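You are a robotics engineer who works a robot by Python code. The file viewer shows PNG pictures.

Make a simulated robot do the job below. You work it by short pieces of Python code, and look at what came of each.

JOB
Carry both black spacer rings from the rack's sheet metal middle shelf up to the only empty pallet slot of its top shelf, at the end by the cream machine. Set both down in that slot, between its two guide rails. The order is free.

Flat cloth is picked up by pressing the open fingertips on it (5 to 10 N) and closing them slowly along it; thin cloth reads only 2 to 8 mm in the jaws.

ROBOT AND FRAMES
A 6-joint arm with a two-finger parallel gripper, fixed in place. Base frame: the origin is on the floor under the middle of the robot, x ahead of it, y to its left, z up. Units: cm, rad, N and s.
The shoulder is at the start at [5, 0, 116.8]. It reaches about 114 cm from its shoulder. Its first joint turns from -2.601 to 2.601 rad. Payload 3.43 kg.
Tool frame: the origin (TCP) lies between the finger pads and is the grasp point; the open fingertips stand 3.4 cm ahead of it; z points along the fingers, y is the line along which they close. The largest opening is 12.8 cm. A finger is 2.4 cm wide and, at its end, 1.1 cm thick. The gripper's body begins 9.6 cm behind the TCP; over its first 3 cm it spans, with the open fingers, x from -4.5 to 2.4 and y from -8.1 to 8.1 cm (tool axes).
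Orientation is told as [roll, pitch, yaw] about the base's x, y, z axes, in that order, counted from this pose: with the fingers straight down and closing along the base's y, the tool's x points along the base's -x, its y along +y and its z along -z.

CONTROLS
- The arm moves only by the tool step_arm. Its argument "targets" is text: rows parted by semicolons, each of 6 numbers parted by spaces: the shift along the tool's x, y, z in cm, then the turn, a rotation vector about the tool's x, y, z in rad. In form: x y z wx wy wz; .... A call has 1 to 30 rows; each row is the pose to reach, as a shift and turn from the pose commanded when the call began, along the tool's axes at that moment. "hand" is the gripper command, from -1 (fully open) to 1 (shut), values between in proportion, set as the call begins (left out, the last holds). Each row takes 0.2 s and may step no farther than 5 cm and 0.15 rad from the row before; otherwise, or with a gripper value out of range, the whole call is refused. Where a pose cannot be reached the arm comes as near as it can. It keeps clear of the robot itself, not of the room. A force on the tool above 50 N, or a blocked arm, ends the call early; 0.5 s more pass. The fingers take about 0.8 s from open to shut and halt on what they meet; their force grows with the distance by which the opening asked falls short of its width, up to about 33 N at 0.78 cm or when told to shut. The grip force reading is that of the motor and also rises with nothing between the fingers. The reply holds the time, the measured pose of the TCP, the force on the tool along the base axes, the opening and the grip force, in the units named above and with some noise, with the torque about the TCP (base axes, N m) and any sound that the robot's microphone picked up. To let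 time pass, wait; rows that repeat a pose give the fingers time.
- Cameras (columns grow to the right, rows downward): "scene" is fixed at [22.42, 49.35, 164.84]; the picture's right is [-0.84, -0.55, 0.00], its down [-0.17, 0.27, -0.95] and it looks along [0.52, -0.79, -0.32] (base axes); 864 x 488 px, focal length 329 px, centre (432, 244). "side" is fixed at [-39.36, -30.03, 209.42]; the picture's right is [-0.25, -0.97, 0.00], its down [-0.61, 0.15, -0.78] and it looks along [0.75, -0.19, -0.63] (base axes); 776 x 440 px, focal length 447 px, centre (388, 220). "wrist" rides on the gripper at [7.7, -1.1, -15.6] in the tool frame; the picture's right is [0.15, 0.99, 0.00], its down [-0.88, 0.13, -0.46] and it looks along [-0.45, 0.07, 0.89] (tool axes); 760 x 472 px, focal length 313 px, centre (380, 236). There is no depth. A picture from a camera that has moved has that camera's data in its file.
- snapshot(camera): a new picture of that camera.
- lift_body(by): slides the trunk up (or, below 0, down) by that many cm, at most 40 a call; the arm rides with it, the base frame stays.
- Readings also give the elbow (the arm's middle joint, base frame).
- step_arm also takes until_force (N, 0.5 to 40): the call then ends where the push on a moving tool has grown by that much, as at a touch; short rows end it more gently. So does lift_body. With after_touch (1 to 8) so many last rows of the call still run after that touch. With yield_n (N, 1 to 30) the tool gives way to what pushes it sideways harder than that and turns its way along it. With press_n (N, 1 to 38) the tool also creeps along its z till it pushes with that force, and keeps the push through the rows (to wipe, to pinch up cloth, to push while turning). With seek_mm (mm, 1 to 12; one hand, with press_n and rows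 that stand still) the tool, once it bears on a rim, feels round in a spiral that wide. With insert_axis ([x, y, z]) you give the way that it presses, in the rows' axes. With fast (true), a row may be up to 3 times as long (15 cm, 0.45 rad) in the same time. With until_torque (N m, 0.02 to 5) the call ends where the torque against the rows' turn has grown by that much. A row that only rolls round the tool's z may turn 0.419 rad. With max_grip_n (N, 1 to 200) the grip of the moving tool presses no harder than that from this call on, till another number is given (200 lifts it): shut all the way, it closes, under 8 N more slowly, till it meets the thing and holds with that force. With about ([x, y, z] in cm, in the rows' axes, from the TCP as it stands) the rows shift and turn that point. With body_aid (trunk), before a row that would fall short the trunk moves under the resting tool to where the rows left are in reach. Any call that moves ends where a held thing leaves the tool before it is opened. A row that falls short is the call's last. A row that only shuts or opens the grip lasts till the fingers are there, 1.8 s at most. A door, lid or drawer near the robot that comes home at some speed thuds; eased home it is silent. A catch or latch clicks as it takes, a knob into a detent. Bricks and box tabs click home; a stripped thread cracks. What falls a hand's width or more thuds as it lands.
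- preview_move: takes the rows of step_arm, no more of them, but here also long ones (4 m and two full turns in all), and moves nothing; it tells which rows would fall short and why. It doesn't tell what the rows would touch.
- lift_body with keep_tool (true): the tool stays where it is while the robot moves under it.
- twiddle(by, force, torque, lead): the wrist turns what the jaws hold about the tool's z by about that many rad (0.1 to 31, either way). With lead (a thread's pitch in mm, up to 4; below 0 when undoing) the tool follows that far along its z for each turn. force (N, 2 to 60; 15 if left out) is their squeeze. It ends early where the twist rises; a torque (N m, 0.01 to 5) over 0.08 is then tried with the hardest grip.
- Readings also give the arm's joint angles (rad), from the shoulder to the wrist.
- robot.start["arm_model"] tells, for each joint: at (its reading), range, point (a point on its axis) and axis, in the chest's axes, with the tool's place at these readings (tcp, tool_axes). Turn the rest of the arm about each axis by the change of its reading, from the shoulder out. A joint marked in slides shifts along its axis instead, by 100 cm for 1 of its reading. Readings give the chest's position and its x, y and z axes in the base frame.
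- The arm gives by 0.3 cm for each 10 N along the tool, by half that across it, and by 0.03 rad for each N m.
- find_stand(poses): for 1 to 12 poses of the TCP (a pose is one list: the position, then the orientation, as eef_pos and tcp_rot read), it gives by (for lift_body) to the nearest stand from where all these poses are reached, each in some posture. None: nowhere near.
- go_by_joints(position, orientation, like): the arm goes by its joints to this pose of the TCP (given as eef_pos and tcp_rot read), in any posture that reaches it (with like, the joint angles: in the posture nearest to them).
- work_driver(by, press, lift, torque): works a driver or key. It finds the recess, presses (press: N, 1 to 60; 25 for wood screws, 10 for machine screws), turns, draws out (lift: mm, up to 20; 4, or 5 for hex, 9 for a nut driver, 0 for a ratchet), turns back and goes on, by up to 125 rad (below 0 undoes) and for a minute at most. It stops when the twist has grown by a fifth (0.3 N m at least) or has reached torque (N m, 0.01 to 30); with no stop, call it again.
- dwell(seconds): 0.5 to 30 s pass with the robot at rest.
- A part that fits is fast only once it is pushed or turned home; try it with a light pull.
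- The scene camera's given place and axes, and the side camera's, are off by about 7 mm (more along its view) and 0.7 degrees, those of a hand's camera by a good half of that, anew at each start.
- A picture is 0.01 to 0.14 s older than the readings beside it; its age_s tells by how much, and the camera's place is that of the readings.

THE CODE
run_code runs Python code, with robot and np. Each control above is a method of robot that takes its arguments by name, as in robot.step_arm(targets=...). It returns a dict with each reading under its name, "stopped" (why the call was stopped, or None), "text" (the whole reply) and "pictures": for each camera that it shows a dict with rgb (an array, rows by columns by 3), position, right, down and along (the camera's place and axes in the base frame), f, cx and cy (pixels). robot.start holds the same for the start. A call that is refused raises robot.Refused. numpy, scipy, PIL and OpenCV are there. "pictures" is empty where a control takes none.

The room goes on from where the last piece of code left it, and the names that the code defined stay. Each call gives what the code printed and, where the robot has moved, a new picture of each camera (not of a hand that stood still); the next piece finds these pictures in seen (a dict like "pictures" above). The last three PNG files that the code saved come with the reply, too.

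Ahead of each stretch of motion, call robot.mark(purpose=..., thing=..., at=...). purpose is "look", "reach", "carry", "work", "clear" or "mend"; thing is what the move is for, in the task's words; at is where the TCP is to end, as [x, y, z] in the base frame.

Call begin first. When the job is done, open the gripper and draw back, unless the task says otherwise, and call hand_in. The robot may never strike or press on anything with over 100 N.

Request:
begin()

```text
The code runs in /workdir/runs/start0.
time_s: 0.0
eef_pos: [80.34, -18.47, 111.45]
tcp_rot: [0.001, -0.001, 0.0]
force: [0.4, -0.1, -0.2]
moment: [0.01, -0.01, 0.02]
finger_gap: 12.81
gripper_force: 0.1
joint angles: [0.241, 1.813, 0.0, 0.279, 0.0, -1.813, -0.241]
elbow: [70.72, -16.15, 133.64]
trunk travel left (down, up): [-64.3, 6.7]
chest position: [0.05, 0.1, 116.79]
chest axes: [[1.0, 0.0, 0.0001], [0.0, 1.0, 0.0], [-0.0001, 0.0, 1.0]]
at 0 s; pictures: scene, wrist, side
```

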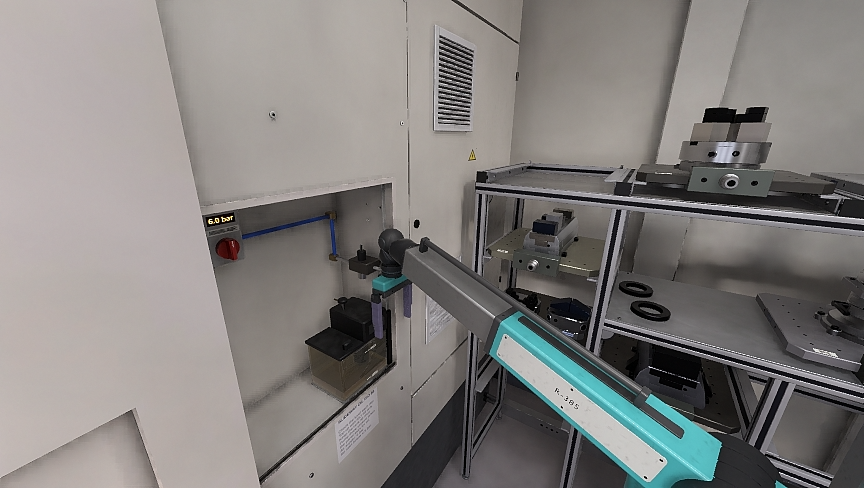

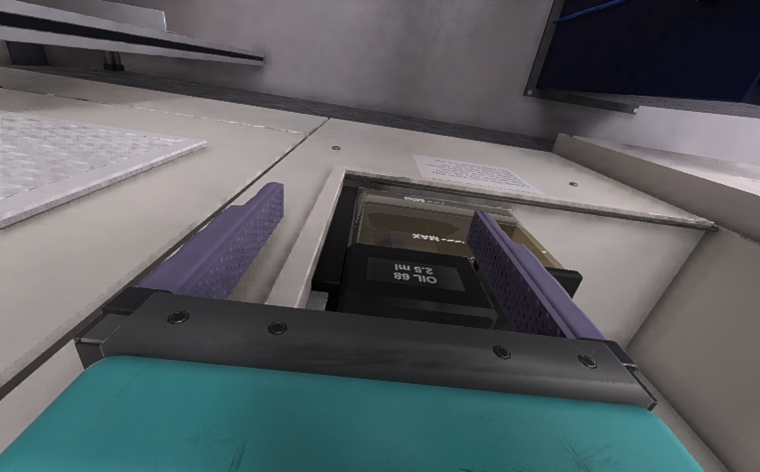

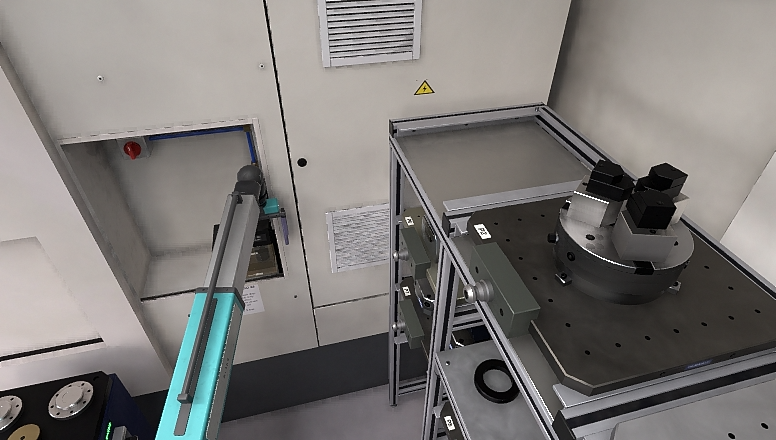

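```python
import pprint
s=robot.start
for k,v in s.items():
    if k!='pictures': print(k, ':', v)
for c,p in s['pictures'].items():
    print(c,{k:v for k,v in p.items() if k!='rgb'})
from PIL import Image
import os
print(os.listdir('.'))
def crop(p,box,sc,name):
    im=Image.fromarray(np.asarray(p['rgb']).astype('uint8')).crop(box)
    im=im.resize((im.width*sc,im.height*sc),Image.LANCZOS); im.save(name)
crop(s['pictures']['scene'],(460,90,864,400),3,'a.png')
crop(s['pictures']['side'],(370,80,776,440),3,'b.png')
```

```text
stopped : None
text : time_s: 0.0
eef_pos: [80.34, -18.47, 111.45]
tcp_rot: [0.001, -0.001, 0.0]
force: [0.4, -0.1, -0.2]
moment: [0.01, -0.01, 0.02]
finger_gap: 12.81
gripper_force: 0.1
joint angles: [0.241, 1.813, 0.0, 0.279, 0.0, -1.813, -0.241]
elbow: [70.72, -16.15, 133.64]
trunk travel left (down, up): [-64.3, 6.7]
chest position: [0.05, 0.1, 116.79]
chest axes: [[1.0, 0.0, 0.0001], [0.0, 1.0, 0.0], [-0.0001, 0.0, 1.0]]
time_s : 0.0
eef_pos : [80.34, -18.47, 111.45]
tcp_rot : [0.001, -0.001, 0.0]
force : [0.4, -0.1, -0.2]
moment : [0.01, -0.01, 0.02]
finger_gap : 12.81
gripper_force : 0.1
joint angles : [0.241, 1.813, 0.0, 0.279, 0.0, -1.813, -0.241]
elbow : [70.72, -16.15, 133.64]
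trunk travel left (down, up) : [-64.3, 6.7]
chest position : [0.05, 0.1, 116.79]
chest axes : [[1.0, 0.0, 0.0001], [0.0, 1.0, 0.0], [-0.0001, 0.0, 1.0]]
arm_model : {'at': [0.24068, 1.81322, 0.0, 0.2796, 0.0, -1.81322, -0.24086], 'range': [[-2.56563, 2.56563], [0.66323, 2.40855], [0.0, 0.0], [0.0, 0.38397], [-2.86234, 2.86234], [-2.00713, 2.00713], [-3.00197, 3.00197]], 'point': [[5.01, 0.0, -12.98], [5.01, 0.0, 0.02], [42.72, -9.26, 9.62], [70.96, -16.19, 16.81], [70.96, -16.19, 16.81], [80.38, -18.51, 19.21], [80.38, -18.51, 12.71]], 'axis': [[-0.0001, 0.0, -1.0], [-0.2384, -0.9712, 0.0], [0.0, 0.0, 0.0], [0.9428, -0.2315, 0.2401], [0.9428, -0.2315, 0.2401], [-0.2384, -0.9712, 0.0001], [0.0, -0.0001, -1.0]], 'slides': [False, False, False, True, False, False, False], 'tcp': [80.38, -18.51, -5.39], 'tool_axes': [[-1.0, 0.0, 0.0], [0.0, 1.0, -0.0001], [0.0, -0.0001, -1.0]]}
scene {'position': array([ 22.42,  49.35, 164.84]), 'right': array([-0.8371, -0.5471,  0.    ]), 'down': array([-0.1732,  0.265 , -0.9486]), 'along': array([ 0.519 , -0.794 , -0.3166]), 'f': 329.4, 'cx': 432.0, 'cy': 244.0, 'age_s': 0.033}
wrist {'position': array([ 72.74, -19.74, 126.93]), 'right': array([-1.456e-01,  9.893e-01,  4.000e-04]), 'down': array([0.8806, 0.1295, 0.4559]), 'along': array([ 0.451 ,  0.0668, -0.89  ]), 'f': 312.7, 'cx': 380.0, 'cy': 236.0, 'age_s': 0.032}
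side {'position': array([-39.36, -30.03, 209.42]), 'right': array([-0.2472, -0.969 ,  0.    ]), 'down': array([-0.6076,  0.155 , -0.779 ]), 'along': array([ 0.7548, -0.1926, -0.627 ]), 'f': 446.6, 'cx': 388.0, 'cy': 220.0, 'age_s': 0.043}
['now.json', '.link', '.new', '.mark', '.shown', 'printed.txt', 'pics']
at 0 s; pictures: a.png, b.png
```

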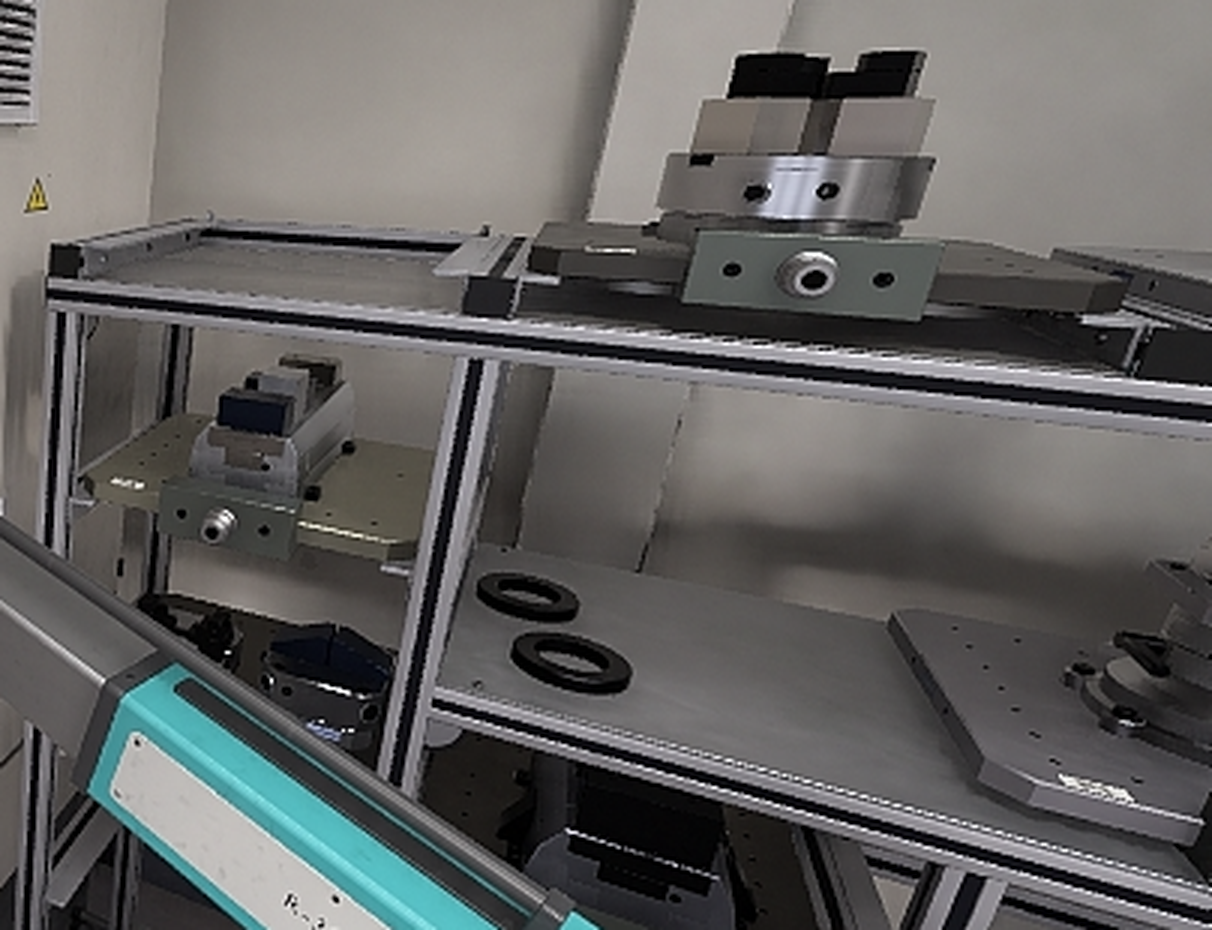

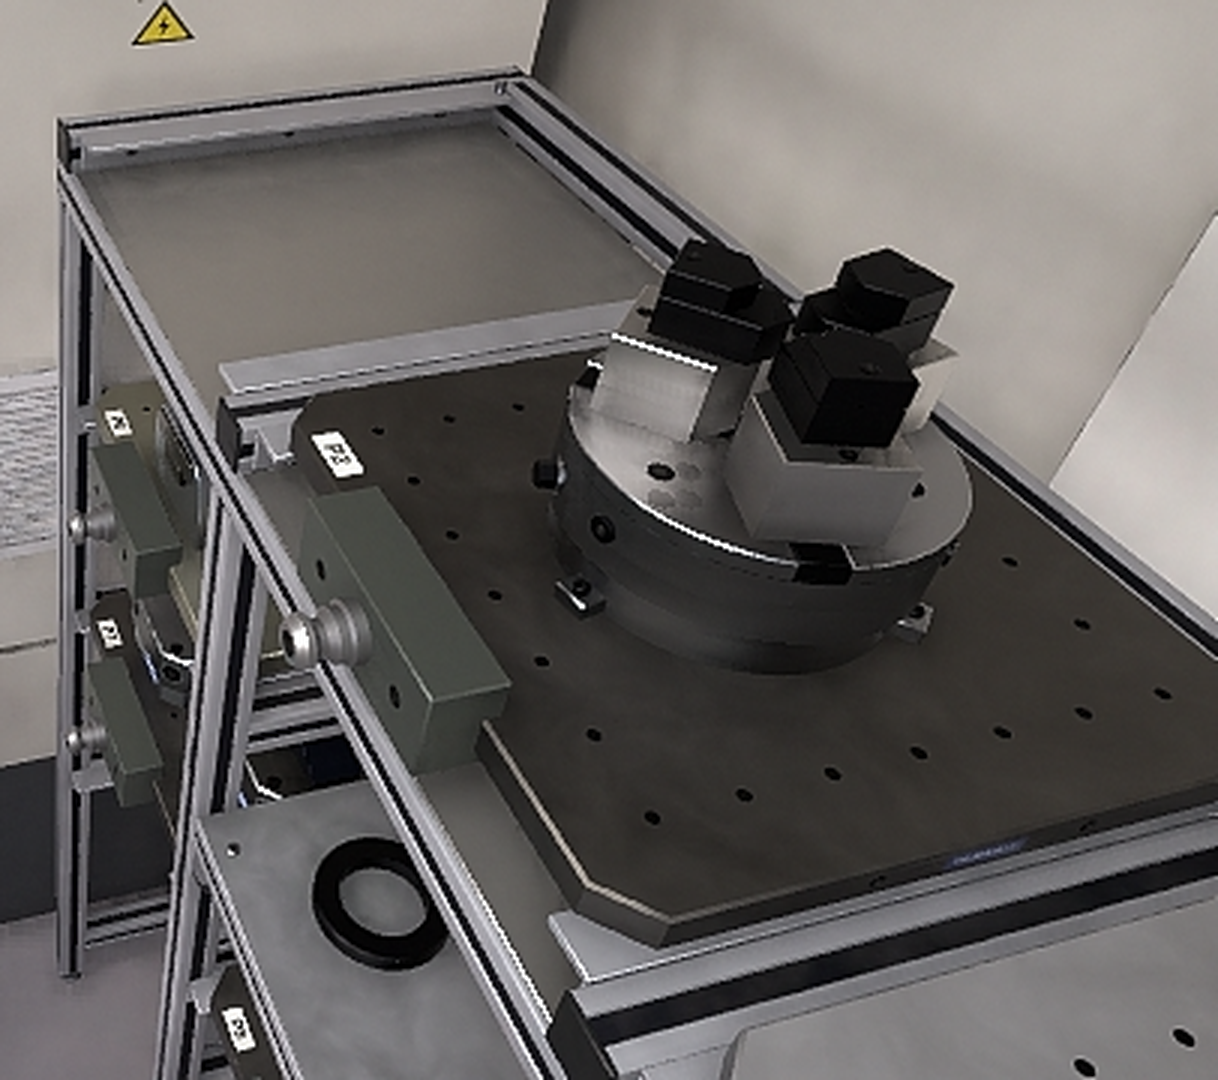

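```python
def avgsnap(c,n=5):
    ps=[robot.snapshot(camera=c)['pictures'][c] for i in range(n)]
    p=dict(ps[0]); p['rgb']=np.mean([np.asarray(q['rgb'],float) for q in ps],0)
    return p
SC=avgsnap('scene'); SD=avgsnap('side'); W0=avgsnap('wrist',2)
from PIL import ImageDraw
def crop(p,box,sc,name,gamma=1.0,grid=10,pts=None):
    a=np.clip(np.asarray(p['rgb'],float)/255,0,1)**gamma*255
    im=Image.fromarray(a.astype('uint8')).crop(box)
    im=im.resize((im.width*sc,im.height*sc),Image.BICUBIC)
    d=ImageDraw.Draw(im)
    if grid:
        for x in range(-(-box[0]//grid)*grid,box[2],grid):
            X=(x-box[0])*sc; d.line([(X,0),(X,8)],fill='yellow'); d.text((X+2,8),str(x),fill='yellow')
        for y in range(-(-box[1]//grid)*grid,box[3],grid):
            Y=(y-box[1])*sc; d.line([(0,Y),(8,Y)],fill='yellow'); d.text((10,Y-4),str(y),fill='yellow')
    if pts is not None:
        for q in pts:
            X=(q[0]-box[0])*sc;Y=(q[1]-box[1])*sc
            d.ellipse([X-1.5,Y-1.5,X+1.5,Y+1.5],fill='red')
    im.save(name)
crop(SC,(590,260,690,345),10,'a.png',0.7)
crop(SD,(425,330,535,420),10,'b.png',0.7)
crop(SC,(465,150,665,220),6,'c.png',0.8)
```

```text
at 0 s; pictures: a.png, b.png, c.png
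```

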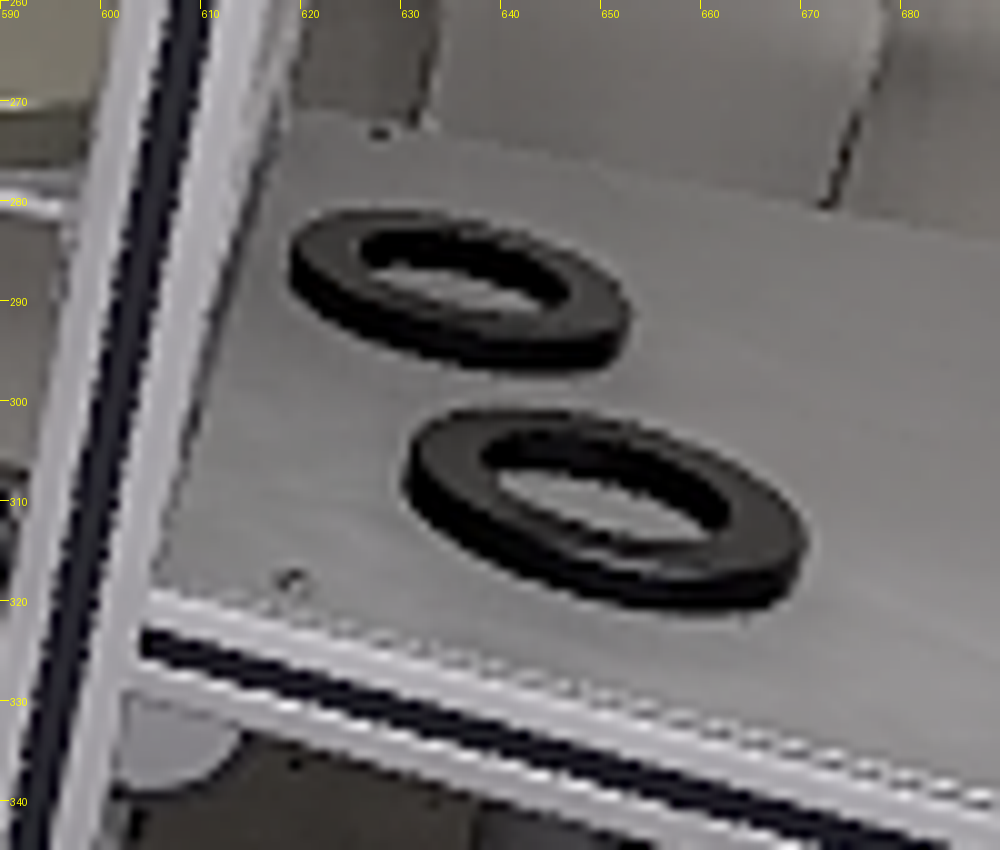

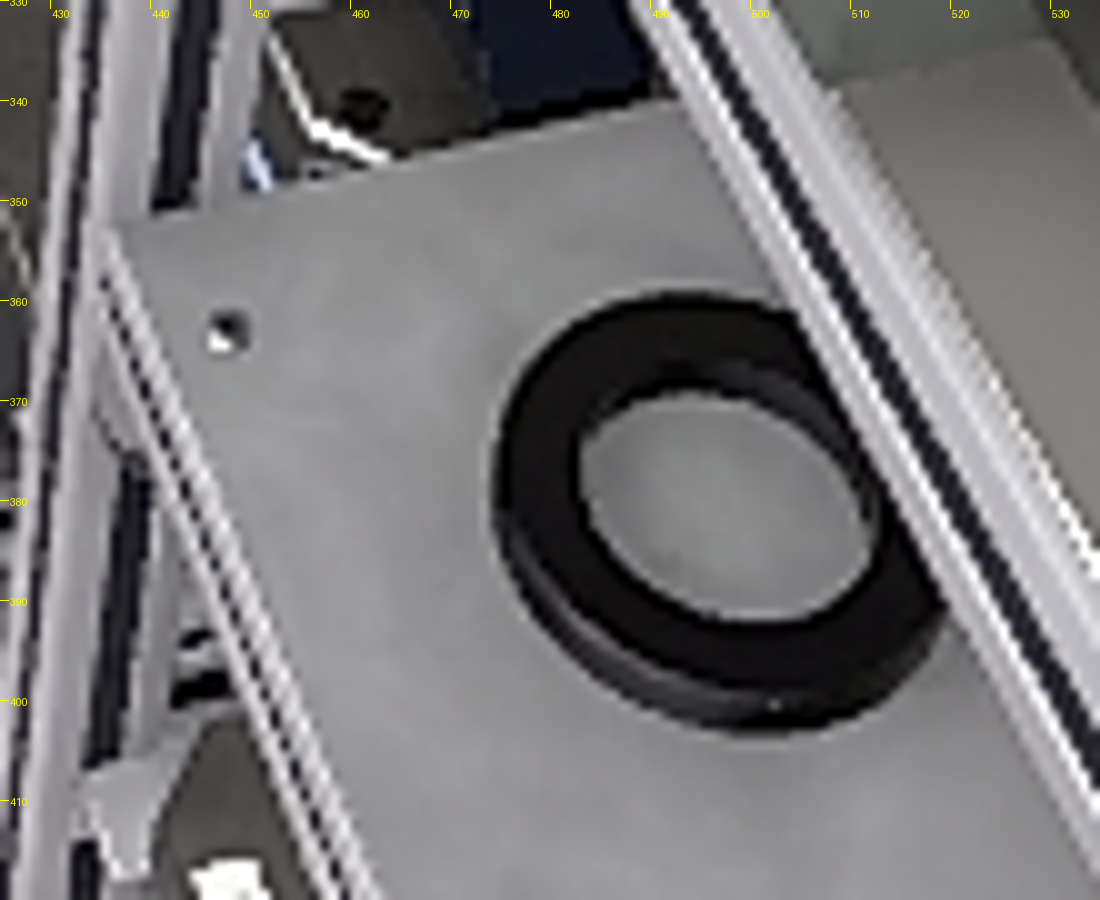

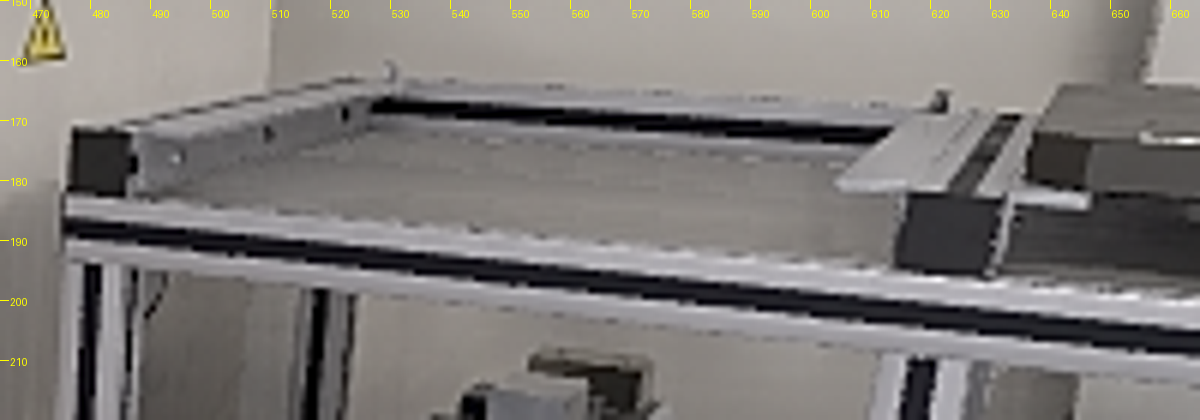

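```python
def ray(p,u,v):
    d=np.array(p['along'])+np.array(p['right'])*(u-p['cx'])/p['f']+np.array(p['down'])*(v-p['cy'])/p['f']
    return np.array(p['position'],float),d/np.linalg.norm(d)
def tri(*obs):
    A=np.zeros((3,3));b=np.zeros(3);rs=[]
    for p,u,v in obs:
        o,d=ray(p,u,v);M=np.eye(3)-np.outer(d,d);A+=M;b+=M@o;rs.append((o,M))
    x=np.linalg.solve(A,b)
    return x.round(2),[round(float(np.linalg.norm(M@(x-o))),2) for o,M in rs]
def proj(p,X):
    X=np.atleast_2d(X)-np.array(p['position'])
    z=X@np.array(p['along'])
    return np.stack([p['cx']+p['f']*(X@np.array(p['right']))/z,p['cy']+p['f']*(X@np.array(p['down']))/z],1)
def onz(p,u,v,z):
    o,d=ray(p,u,v);return o+d*(z-o[2])/d[2]
print('screw',tri((SC,619.2,318),(SD,447.8,363.2)))
print('ring1 top centre',tri((SC,650.5,309.0),(SD,497.7,379.3)))
print('warn',tri((SC,472.5,156),(SD,424.5,89)))
print('knob',tri((SC,417,224),(SD,301.8,162.3)))
print('lock',tri((SC,272.5,114.5),(SD,100.5,78)))
print('stud',tri((SC,731.7,183),(SD,468.5,294)))
crop(SD,(380,90,600,260),6,'b.png',0.8)
crop(SC,(660,95,864,240),6,'a.png',0.8)
crop(SC,(440,150,640,400),5,'c.png',0.8)
```

```text
screw (array([ 22.35, -61.88, 108.  ]), [0.68, 0.68])
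ring1 top centre (array([ 14.2 , -71.95, 109.11]), [0.6, 0.6])
warn (array([ 82.68, -72.38, 156.39]), [0.23, 0.23])
knob (array([ 82.14, -33.52, 137.22]), [0.34, 0.34])
lock (array([ 81.42,  11.66, 168.12]), [0.08, 0.08])
stud (array([  5.83, -55.31, 153.7 ]), [0.21, 0.21])
at 0 s; pictures: b.png, a.png, c.png
```

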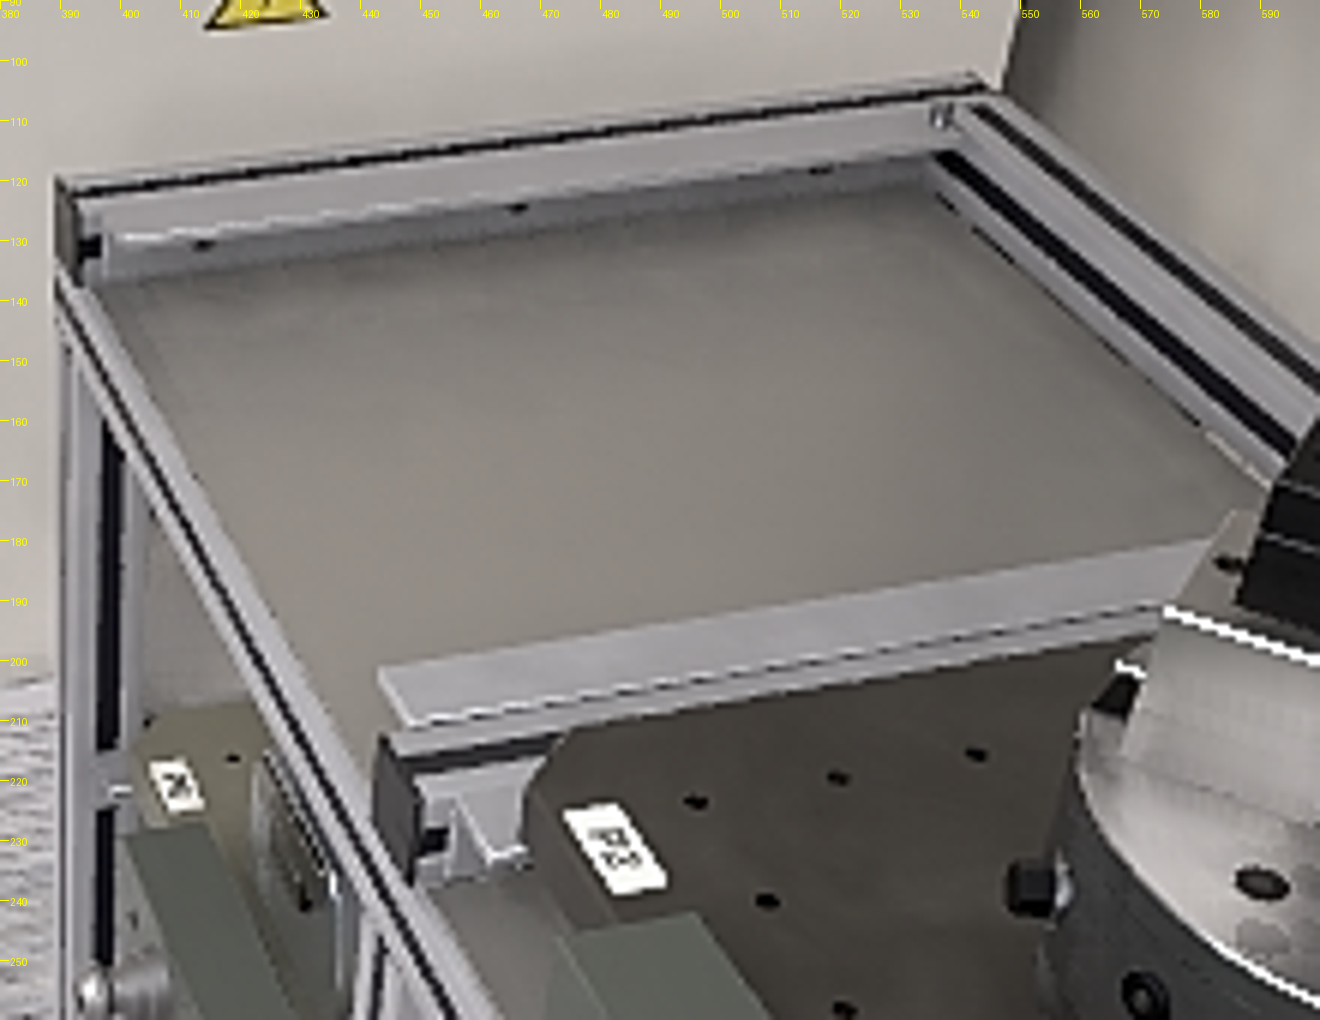

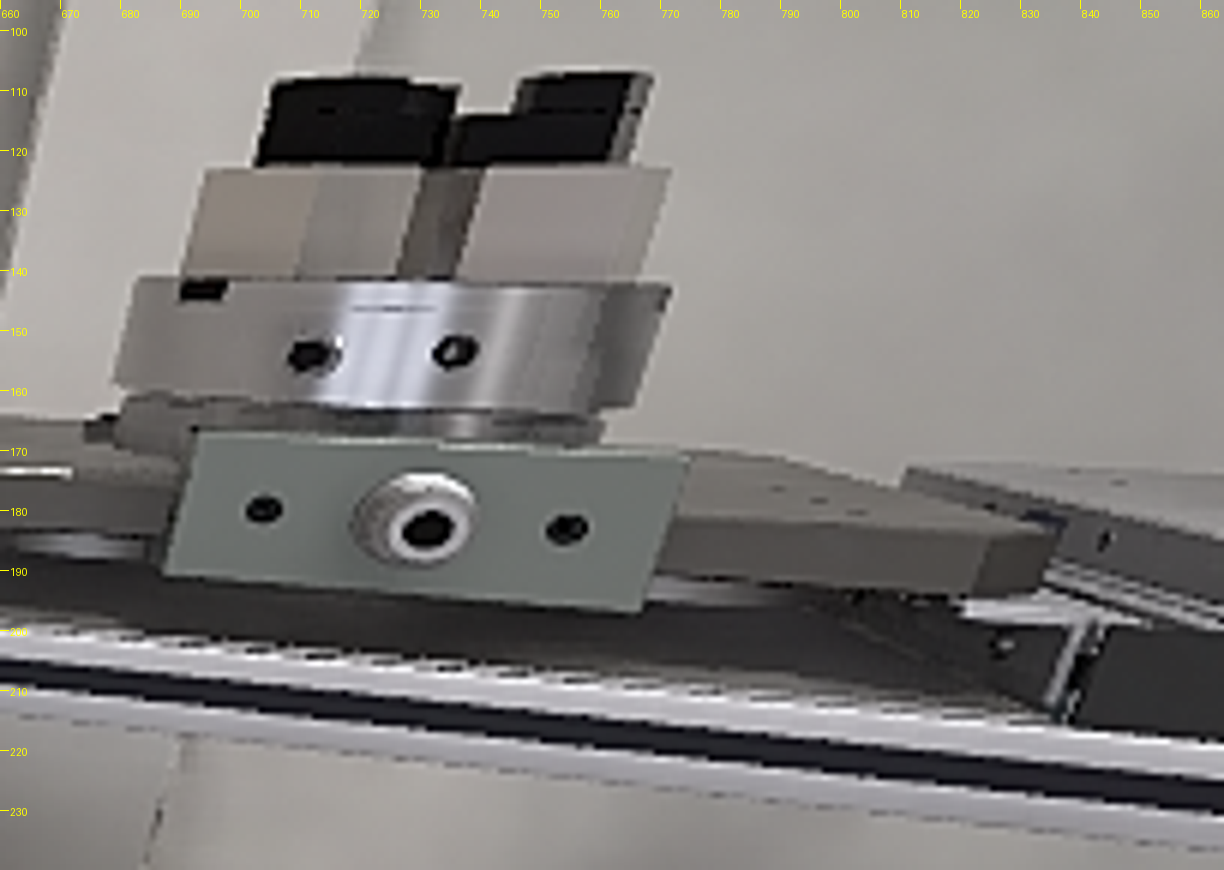

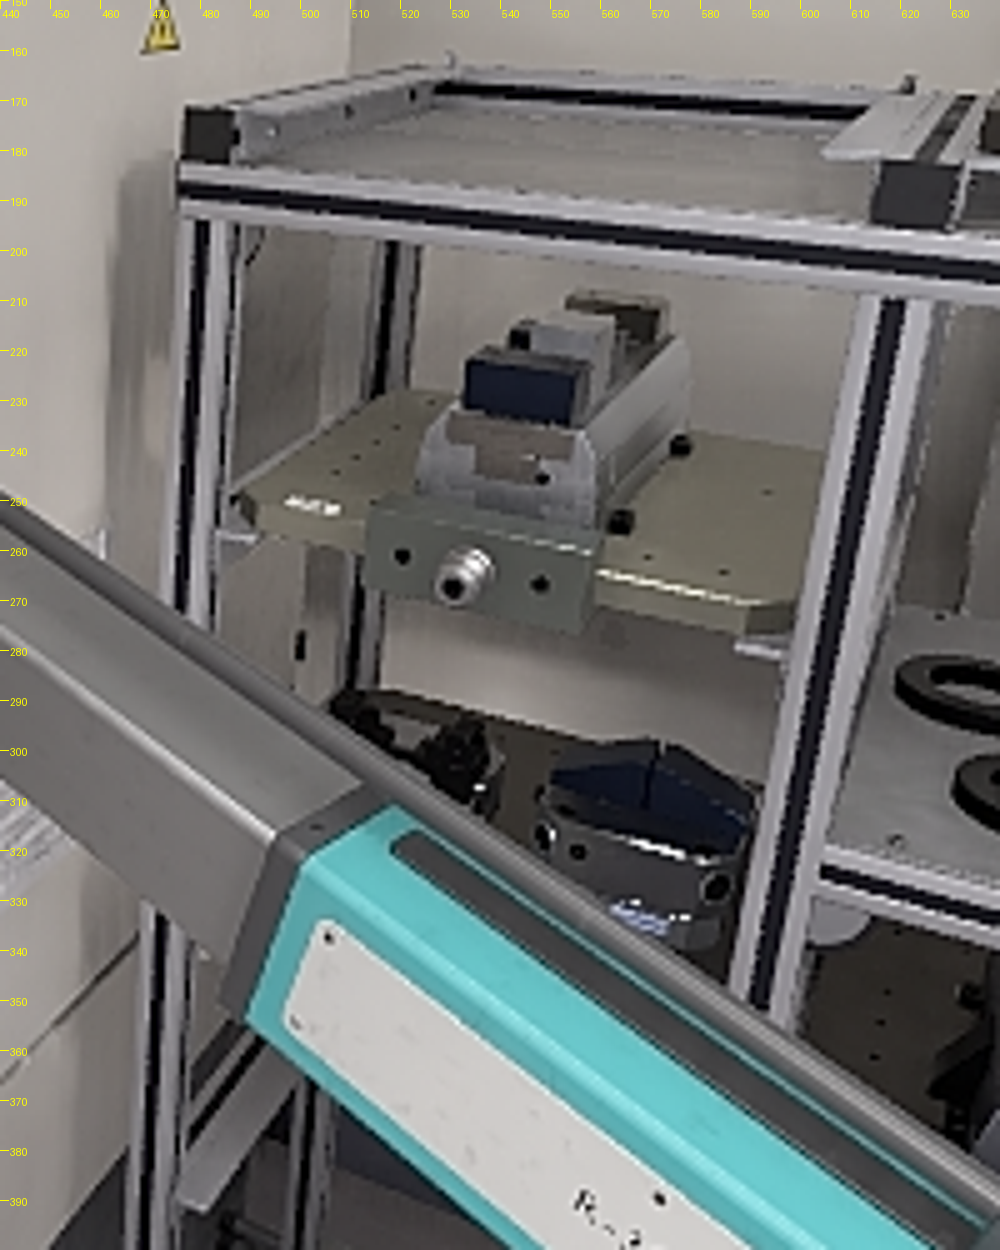

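```python
C={
'cap1 TL':((477,171.3),(389.2,119.5)),
'cap1 TR':((486.8,172),(392.3,124.5)),
'cap1 BL':((476.3,182),(389.3,134)),
'cap2 TL':((616.2,182),(443.5,212)),
'cap2 TR':((632,182.8),(449.3,221)),
'cap2 BL':((614,194.5),(442.3,229.5)),
'cap2 BR':((629.5,195.8),(448,238)),
'rail tip':((604.3,180.3),(443,201.3)),
'pin':((530.2,160.7),(537,107.3)),
'blk TL':((693.3,166.5),(473.3,245.5)),
'stud1':((530.7,267.3),(394.8,255.5)),
'railscrew2':((509.8,172.2),(466.3,124.5)),
'railscrew3':((522.5,169),(516.7,118.2)),
}
for k,(a,b) in C.items(): print(k,tri((SC,*a),(SD,*b)))
crop(SC,(330,170,470,400),5,'a.png',0.8)
crop(SD,(200,110,340,330),5,'b.png',0.8)
crop(W0,(0,0,760,472),2,'c.png',0.8,grid=20)
```

```text
cap1 TL (array([ 74.2 , -59.3 , 152.09]), [0.22, 0.22])
cap1 TR (array([ 70.49, -59.28, 152.19]), [0.08, 0.08])
cap1 BL (array([ 74.04, -59.21, 148.  ]), [0.6, 0.6])
cap2 TL (array([ 30.24, -59.9 , 151.59]), [0.17, 0.17])
cap2 TR (array([ 26.44, -59.79, 151.85]), [0.05, 0.05])
cap2 BL (array([ 29.93, -59.79, 147.63]), [0.64, 0.64])
cap2 BR (array([ 26.21, -59.74, 147.9 ]), [0.3, 0.3])
rail tip (array([ 33.53, -60.96, 151.77]), [0.11, 0.11])
pin (array([  68.8 , -102.64,  153.27]), [0.21, 0.21])
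blk TL (array([ 13.55, -58.98, 156.87]), [0.17, 0.17])
stud1 (array([ 50.55, -54.95, 121.89]), [0.44, 0.44])
railscrew2 (array([ 70.08, -81.38, 149.92]), [0.34, 0.34])
railscrew3 (array([ 70.26, -97.53, 149.86]), [0.32, 0.32])
at 0 s; pictures: a.png, b.png, c.png
```

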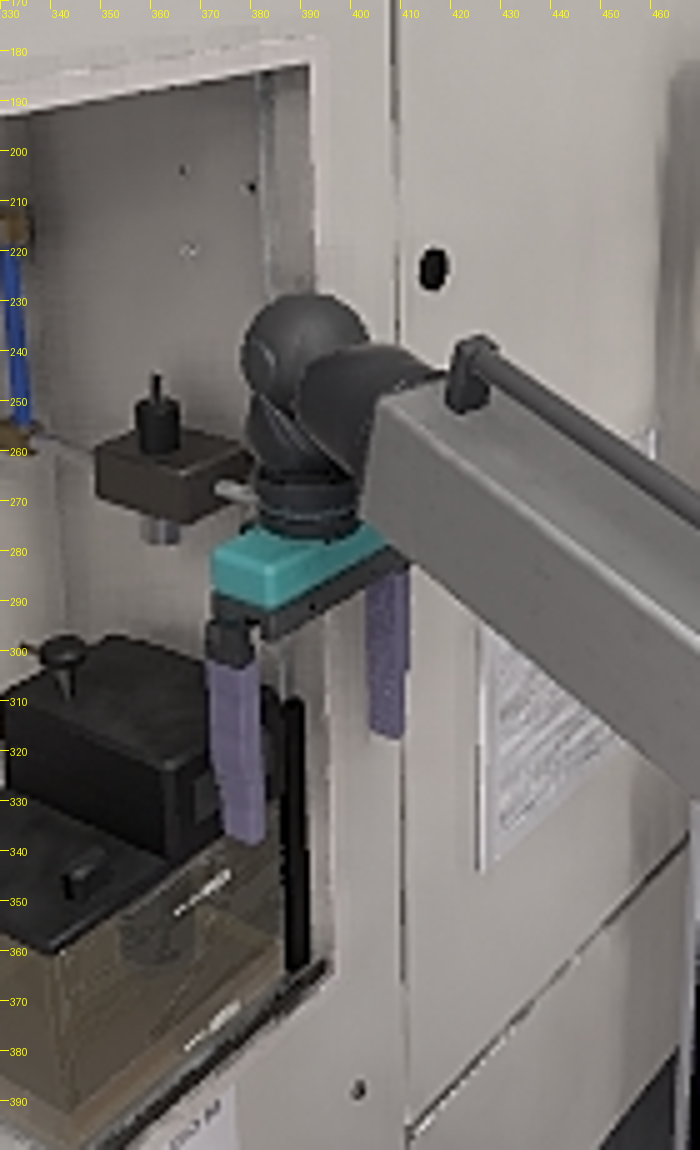

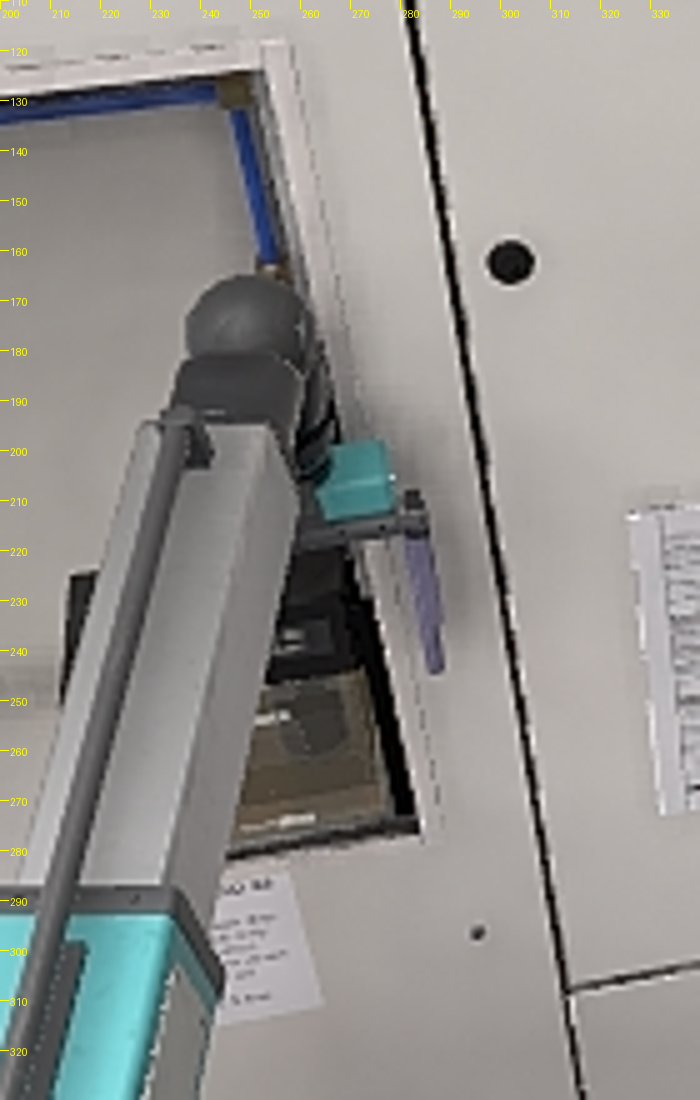

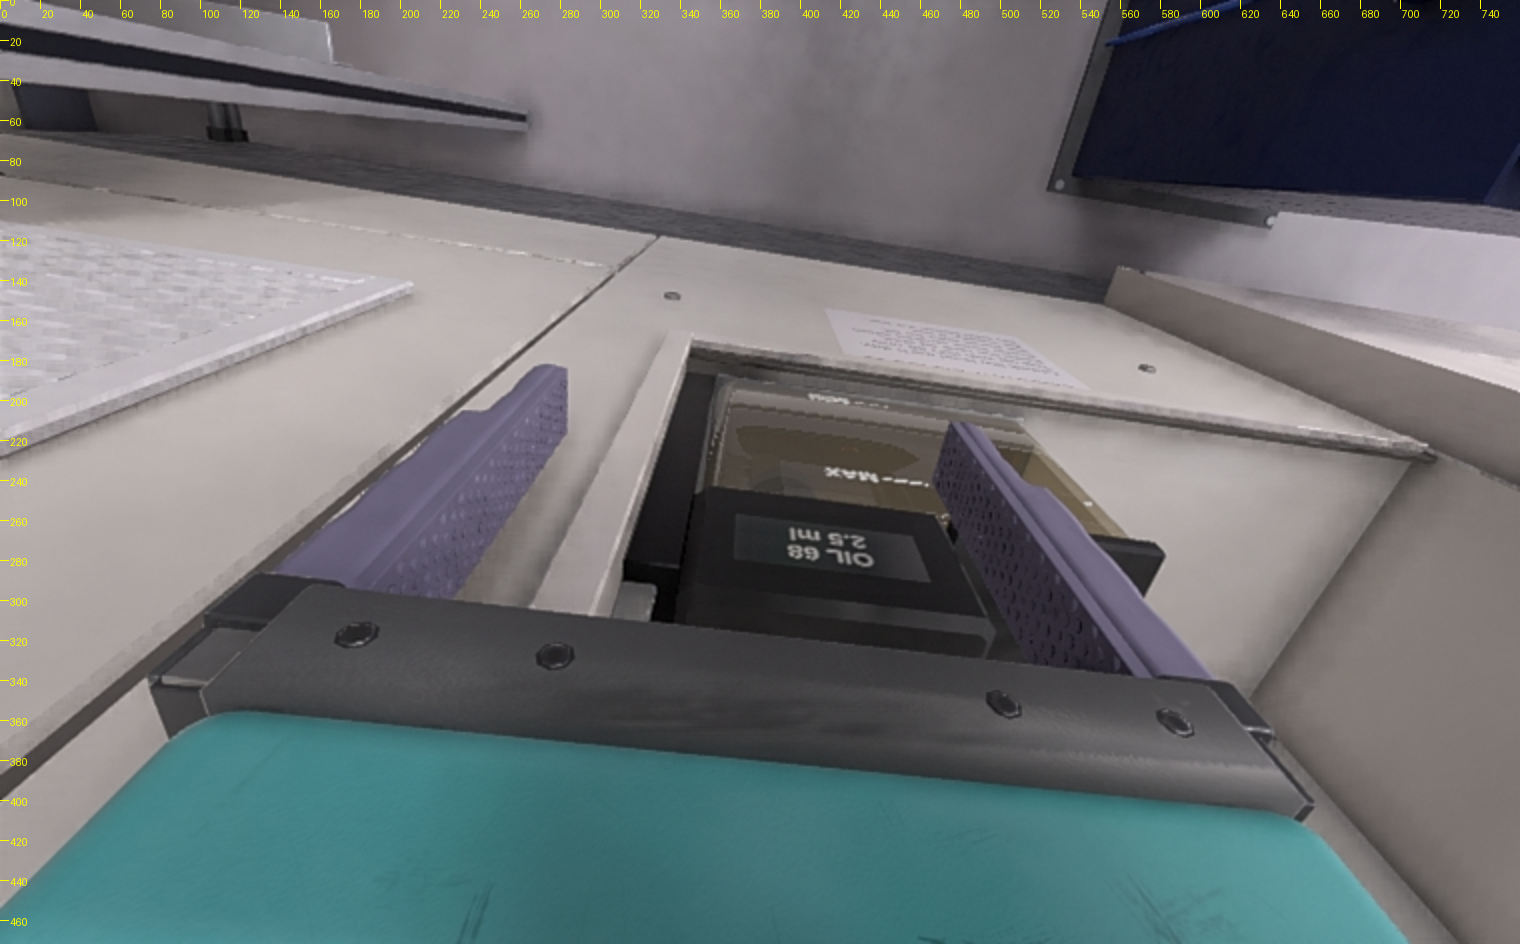

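```python
from scipy.optimize import least_squares
from scipy.spatial.transform import Rotation as Rot
C.update({'screw':((619.2,318),(447.8,363.2)),'warn':((472.5,156),(424.5,89)),'knob':((416.7,223.8),(302,162.3)),'lock':((272.5,114.5),(100.5,78)),'stud':((731.2,183),(468.5,294)),
'wscrew':((401.7,388),(295.5,296.3)),'nicheTR':((392,183.3),(252.5,124)),'nicheBR':((395.5,364),(284,276))})
known=[([80.42,-18.45,136.0],(391.3,241),(249.7,177)),([80.35,-25.4,108.05],(407.5,317.3),(287,244)),([80.35,-11.5,108.05],(379,337.7),None)]
def adj(p,x):
    q=dict(p);R=Rot.from_rotvec(x[3:6]).as_matrix()
    q['position']=np.array(p['position'])+x[:3]
    for k in('right','down','along'):q[k]=R@np.array(p[k])
    return q
names=list(C)
X0=np.array([tri((SC,*C[k][0]),(SD,*C[k][1]))[0] for k in names])
def res(x):
    a=adj(SC,x[:6]);b=adj(SD,x[6:12]);X=x[12:].reshape(-1,3);r=[]
    r+=list(x[:3]/0.6)+list(x[3:6]/0.009)+list(x[6:9]/0.6)+list(x[9:12]/0.009)
    for k,P in zip(names,X):
        r+=list((proj(a,P)[0]-C[k][0])/0.6)+list((proj(b,P)[0]-C[k][1])/0.6)
    for P,u,v in known:
        r+=list((proj(a,P)[0]-u)/0.7)
        if v: r+=list((proj(b,P)[0]-v)/0.7)
    D=dict(zip(names,X))
    r+=list((proj(W0,D['wscrew'])[0]-(336.2,148))/3)+list((proj(W0,D['nicheBR'])[0]-(346,170))/3)
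    zs=[D[k][2] for k in('cap1 TL','cap1 TR','cap2 TL','cap2 TR')]
    r+=list((zs-np.mean(zs))/0.05)
    return np.array(r)
sol=least_squares(res,np.r_[np.zeros(12),X0.ravel()])
print(sol.x[:12].round(4),sol.cost)
xSC,xSD=sol.x[:6],sol.x[6:12]
SCa,SDa=adj(SC,xSC),adj(SD,xSD)
for k,P in zip(names,sol.x[12:].reshape(-1,3)):print(k,P.round(1))
print('ring1',tri((SCa,650.5,309.0),(SDa,497.7,379.3)))
z=tri((SCa,650.5,309.0),(SDa,497.7,379.3))[0][2]
print('ring2',onz(SCa,636.3,287.3,z))
print('back screw',onz(SCa,627.8,273.2,z-1.2))
print('pallet corner',onz(SCa,756.5,294,z+1.3),onz(SCa,787,345,z+1.3))
```

```text
[-0.0521  0.5044  0.2078 -0.004   0.0078 -0.0014  0.5062 -0.3197 -0.2541
 -0.0026 -0.0056 -0.0018] 18.836508780007726
cap1 TL [ 74.5 -59.9 152.5]
cap1 TR [ 70.9 -59.9 152.5]
cap1 BL [ 74.3 -59.8 148.3]
cap2 TL [ 30.  -60.1 152.5]
cap2 TR [ 26.4 -60.  152.5]
cap2 BL [ 29.8 -60.1 148.2]
cap2 BR [ 26.1 -60.  148.6]
rail tip [ 33.4 -61.2 152.5]
pin [  68.8 -102.9  153.9]
blk TL [ 13.4 -59.1 157.7]
stud1 [ 50.6 -55.4 122.4]
railscrew2 [ 70.2 -81.8 150.4]
railscrew3 [ 70.3 -97.9 150.4]
screw [ 22.2 -62.  108.9]
warn [ 83.  -73.  156.8]
knob [ 82.9 -34.3 137.3]
lock [ 82.8  11.2 168.2]
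stud [  5.7 -55.4 154.5]
wscrew [ 83.3 -24.9  78.3]
nicheTR [ 82.6 -22.1 151.8]
nicheBR [ 83.3 -22.2  90.3]
ring1 (array([ 14.03, -71.91, 110.18]), [0.02, 0.02])
ring2 [ 18.86223216 -88.39004689 110.18      ]
back screw [  22.57073733 -105.39309349  108.98      ]
pallet corner [ -17.5374038  -103.25210117  111.48      ] [-17.24267466 -66.81841724 111.48      ]
at 0 s; pictures: none, as the robot has not moved
```

```python
import cv2
from scipy.ndimage import gaussian_filter, map_coordinates
def circ(c,r,z,n=180):
    t=np.linspace(0,2*np.pi,n,endpoint=False);return np.c_[c[0]+r*np.cos(t),c[1]+r*np.sin(t),np.full(n,z)]
def contours(p,box,thr,up=8):
    g=np.asarray(p['rgb'],float).mean(2)[box[1]:box[3],box[0]:box[2]]
    G=cv2.resize(g,None,fx=up,fy=up,interpolation=cv2.INTER_CUBIC)
    cs,h=cv2.findContours((G<thr).astype('uint8'),cv2.RETR_CCOMP,cv2.CHAIN_APPROX_NONE)
    return [((c[:,0,:]+0.5)/up+box[:2],hh[3]>=0,cv2.contourArea(c)/up/up) for c,hh in zip(cs,h[0])]
def rays_z(p,uv,z):
    d=np.array(p['along'])+np.outer((uv[:,0]-p['cx'])/p['f'],p['right'])+np.outer((uv[:,1]-p['cy'])/p['f'],p['down'])
    o=np.array(p['position']);return (o+d*((z-o[2])/d[:,2])[:,None])[:,:2]
def ringres(p,uv,inner,c,Ro,Ri,z0,h):
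    a=rays_z(p,uv,z0+h)-c;b=rays_z(p,uv,z0)-c
    if inner: return np.maximum(np.linalg.norm(a,axis=1),np.linalg.norm(b,axis=1))-Ri
    d=b-a;t=np.clip(-(a*d).sum(1)/(d*d).sum(1),0,1)
    return np.linalg.norm(a+d*t[:,None],axis=1)-Ro
cs=[c for c in contours(SCa,(617,277,675,325),58) if c[2]>30]
for c in cs:print(c[0].mean(0),c[1],c[2])
cd=[c for c in contours(SDa,(470,355,525,408),62) if c[2]>100]
for c in cd:print(c[0].mean(0),c[1],c[2])
obs=[]
for uv,inn,a in cs: obs.append((SCa,uv[::6],inn,0 if uv[:,1].mean()>300 else 1))
for uv,inn,a in cd:
    m=uv[:,0]<502+(uv[:,1]-361)*0.51
    if m.sum()>50: obs.append((SDa,uv[m][::6],inn,0))
def rr(x):
    return np.concatenate([ringres(p,uv,inn,x[2*i:2*i+2],x[4],x[5],x[6],x[7]) for p,uv,inn,i in obs])
so=least_squares(rr,[14,-72,19,-88,5.5,3.5,109,1.2],loss='soft_l1',f_scale=0.1);print(so.x.round(2),rr(so.x).std())
x=so.x
P=np.vstack([circ(x[2*i:2*i+2],r,z,60) for i in(0,1) for r in x[4:6] for z in (x[6],x[6]+x[7])])
crop(SC,(590,260,690,345),10,'a.png',0.7,pts=proj(SCa,P))
crop(SD,(425,330,535,420),10,'b.png',0.7,pts=proj(SDa,P))
crop(SC,(360,200,864,488),3,'c.png',0.7,grid=20)
```

```text
[650.50989513 311.06148512] False 606.8046875
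[650.1875    310.7122093] True 72.125
[635.85017661 289.31406986] False 429.3828125
[635.59316914 288.99093866] True 35.1015625
[496.40190719 381.95365646] False 1480.9609375
[497.41027015 380.79041595] True 481.8515625
[ 14.09 -71.99  18.98 -88.18   5.57   3.55 108.73   1.57] 0.10440337335084256
at 0 s; pictures: a.png, b.png, c.png
```

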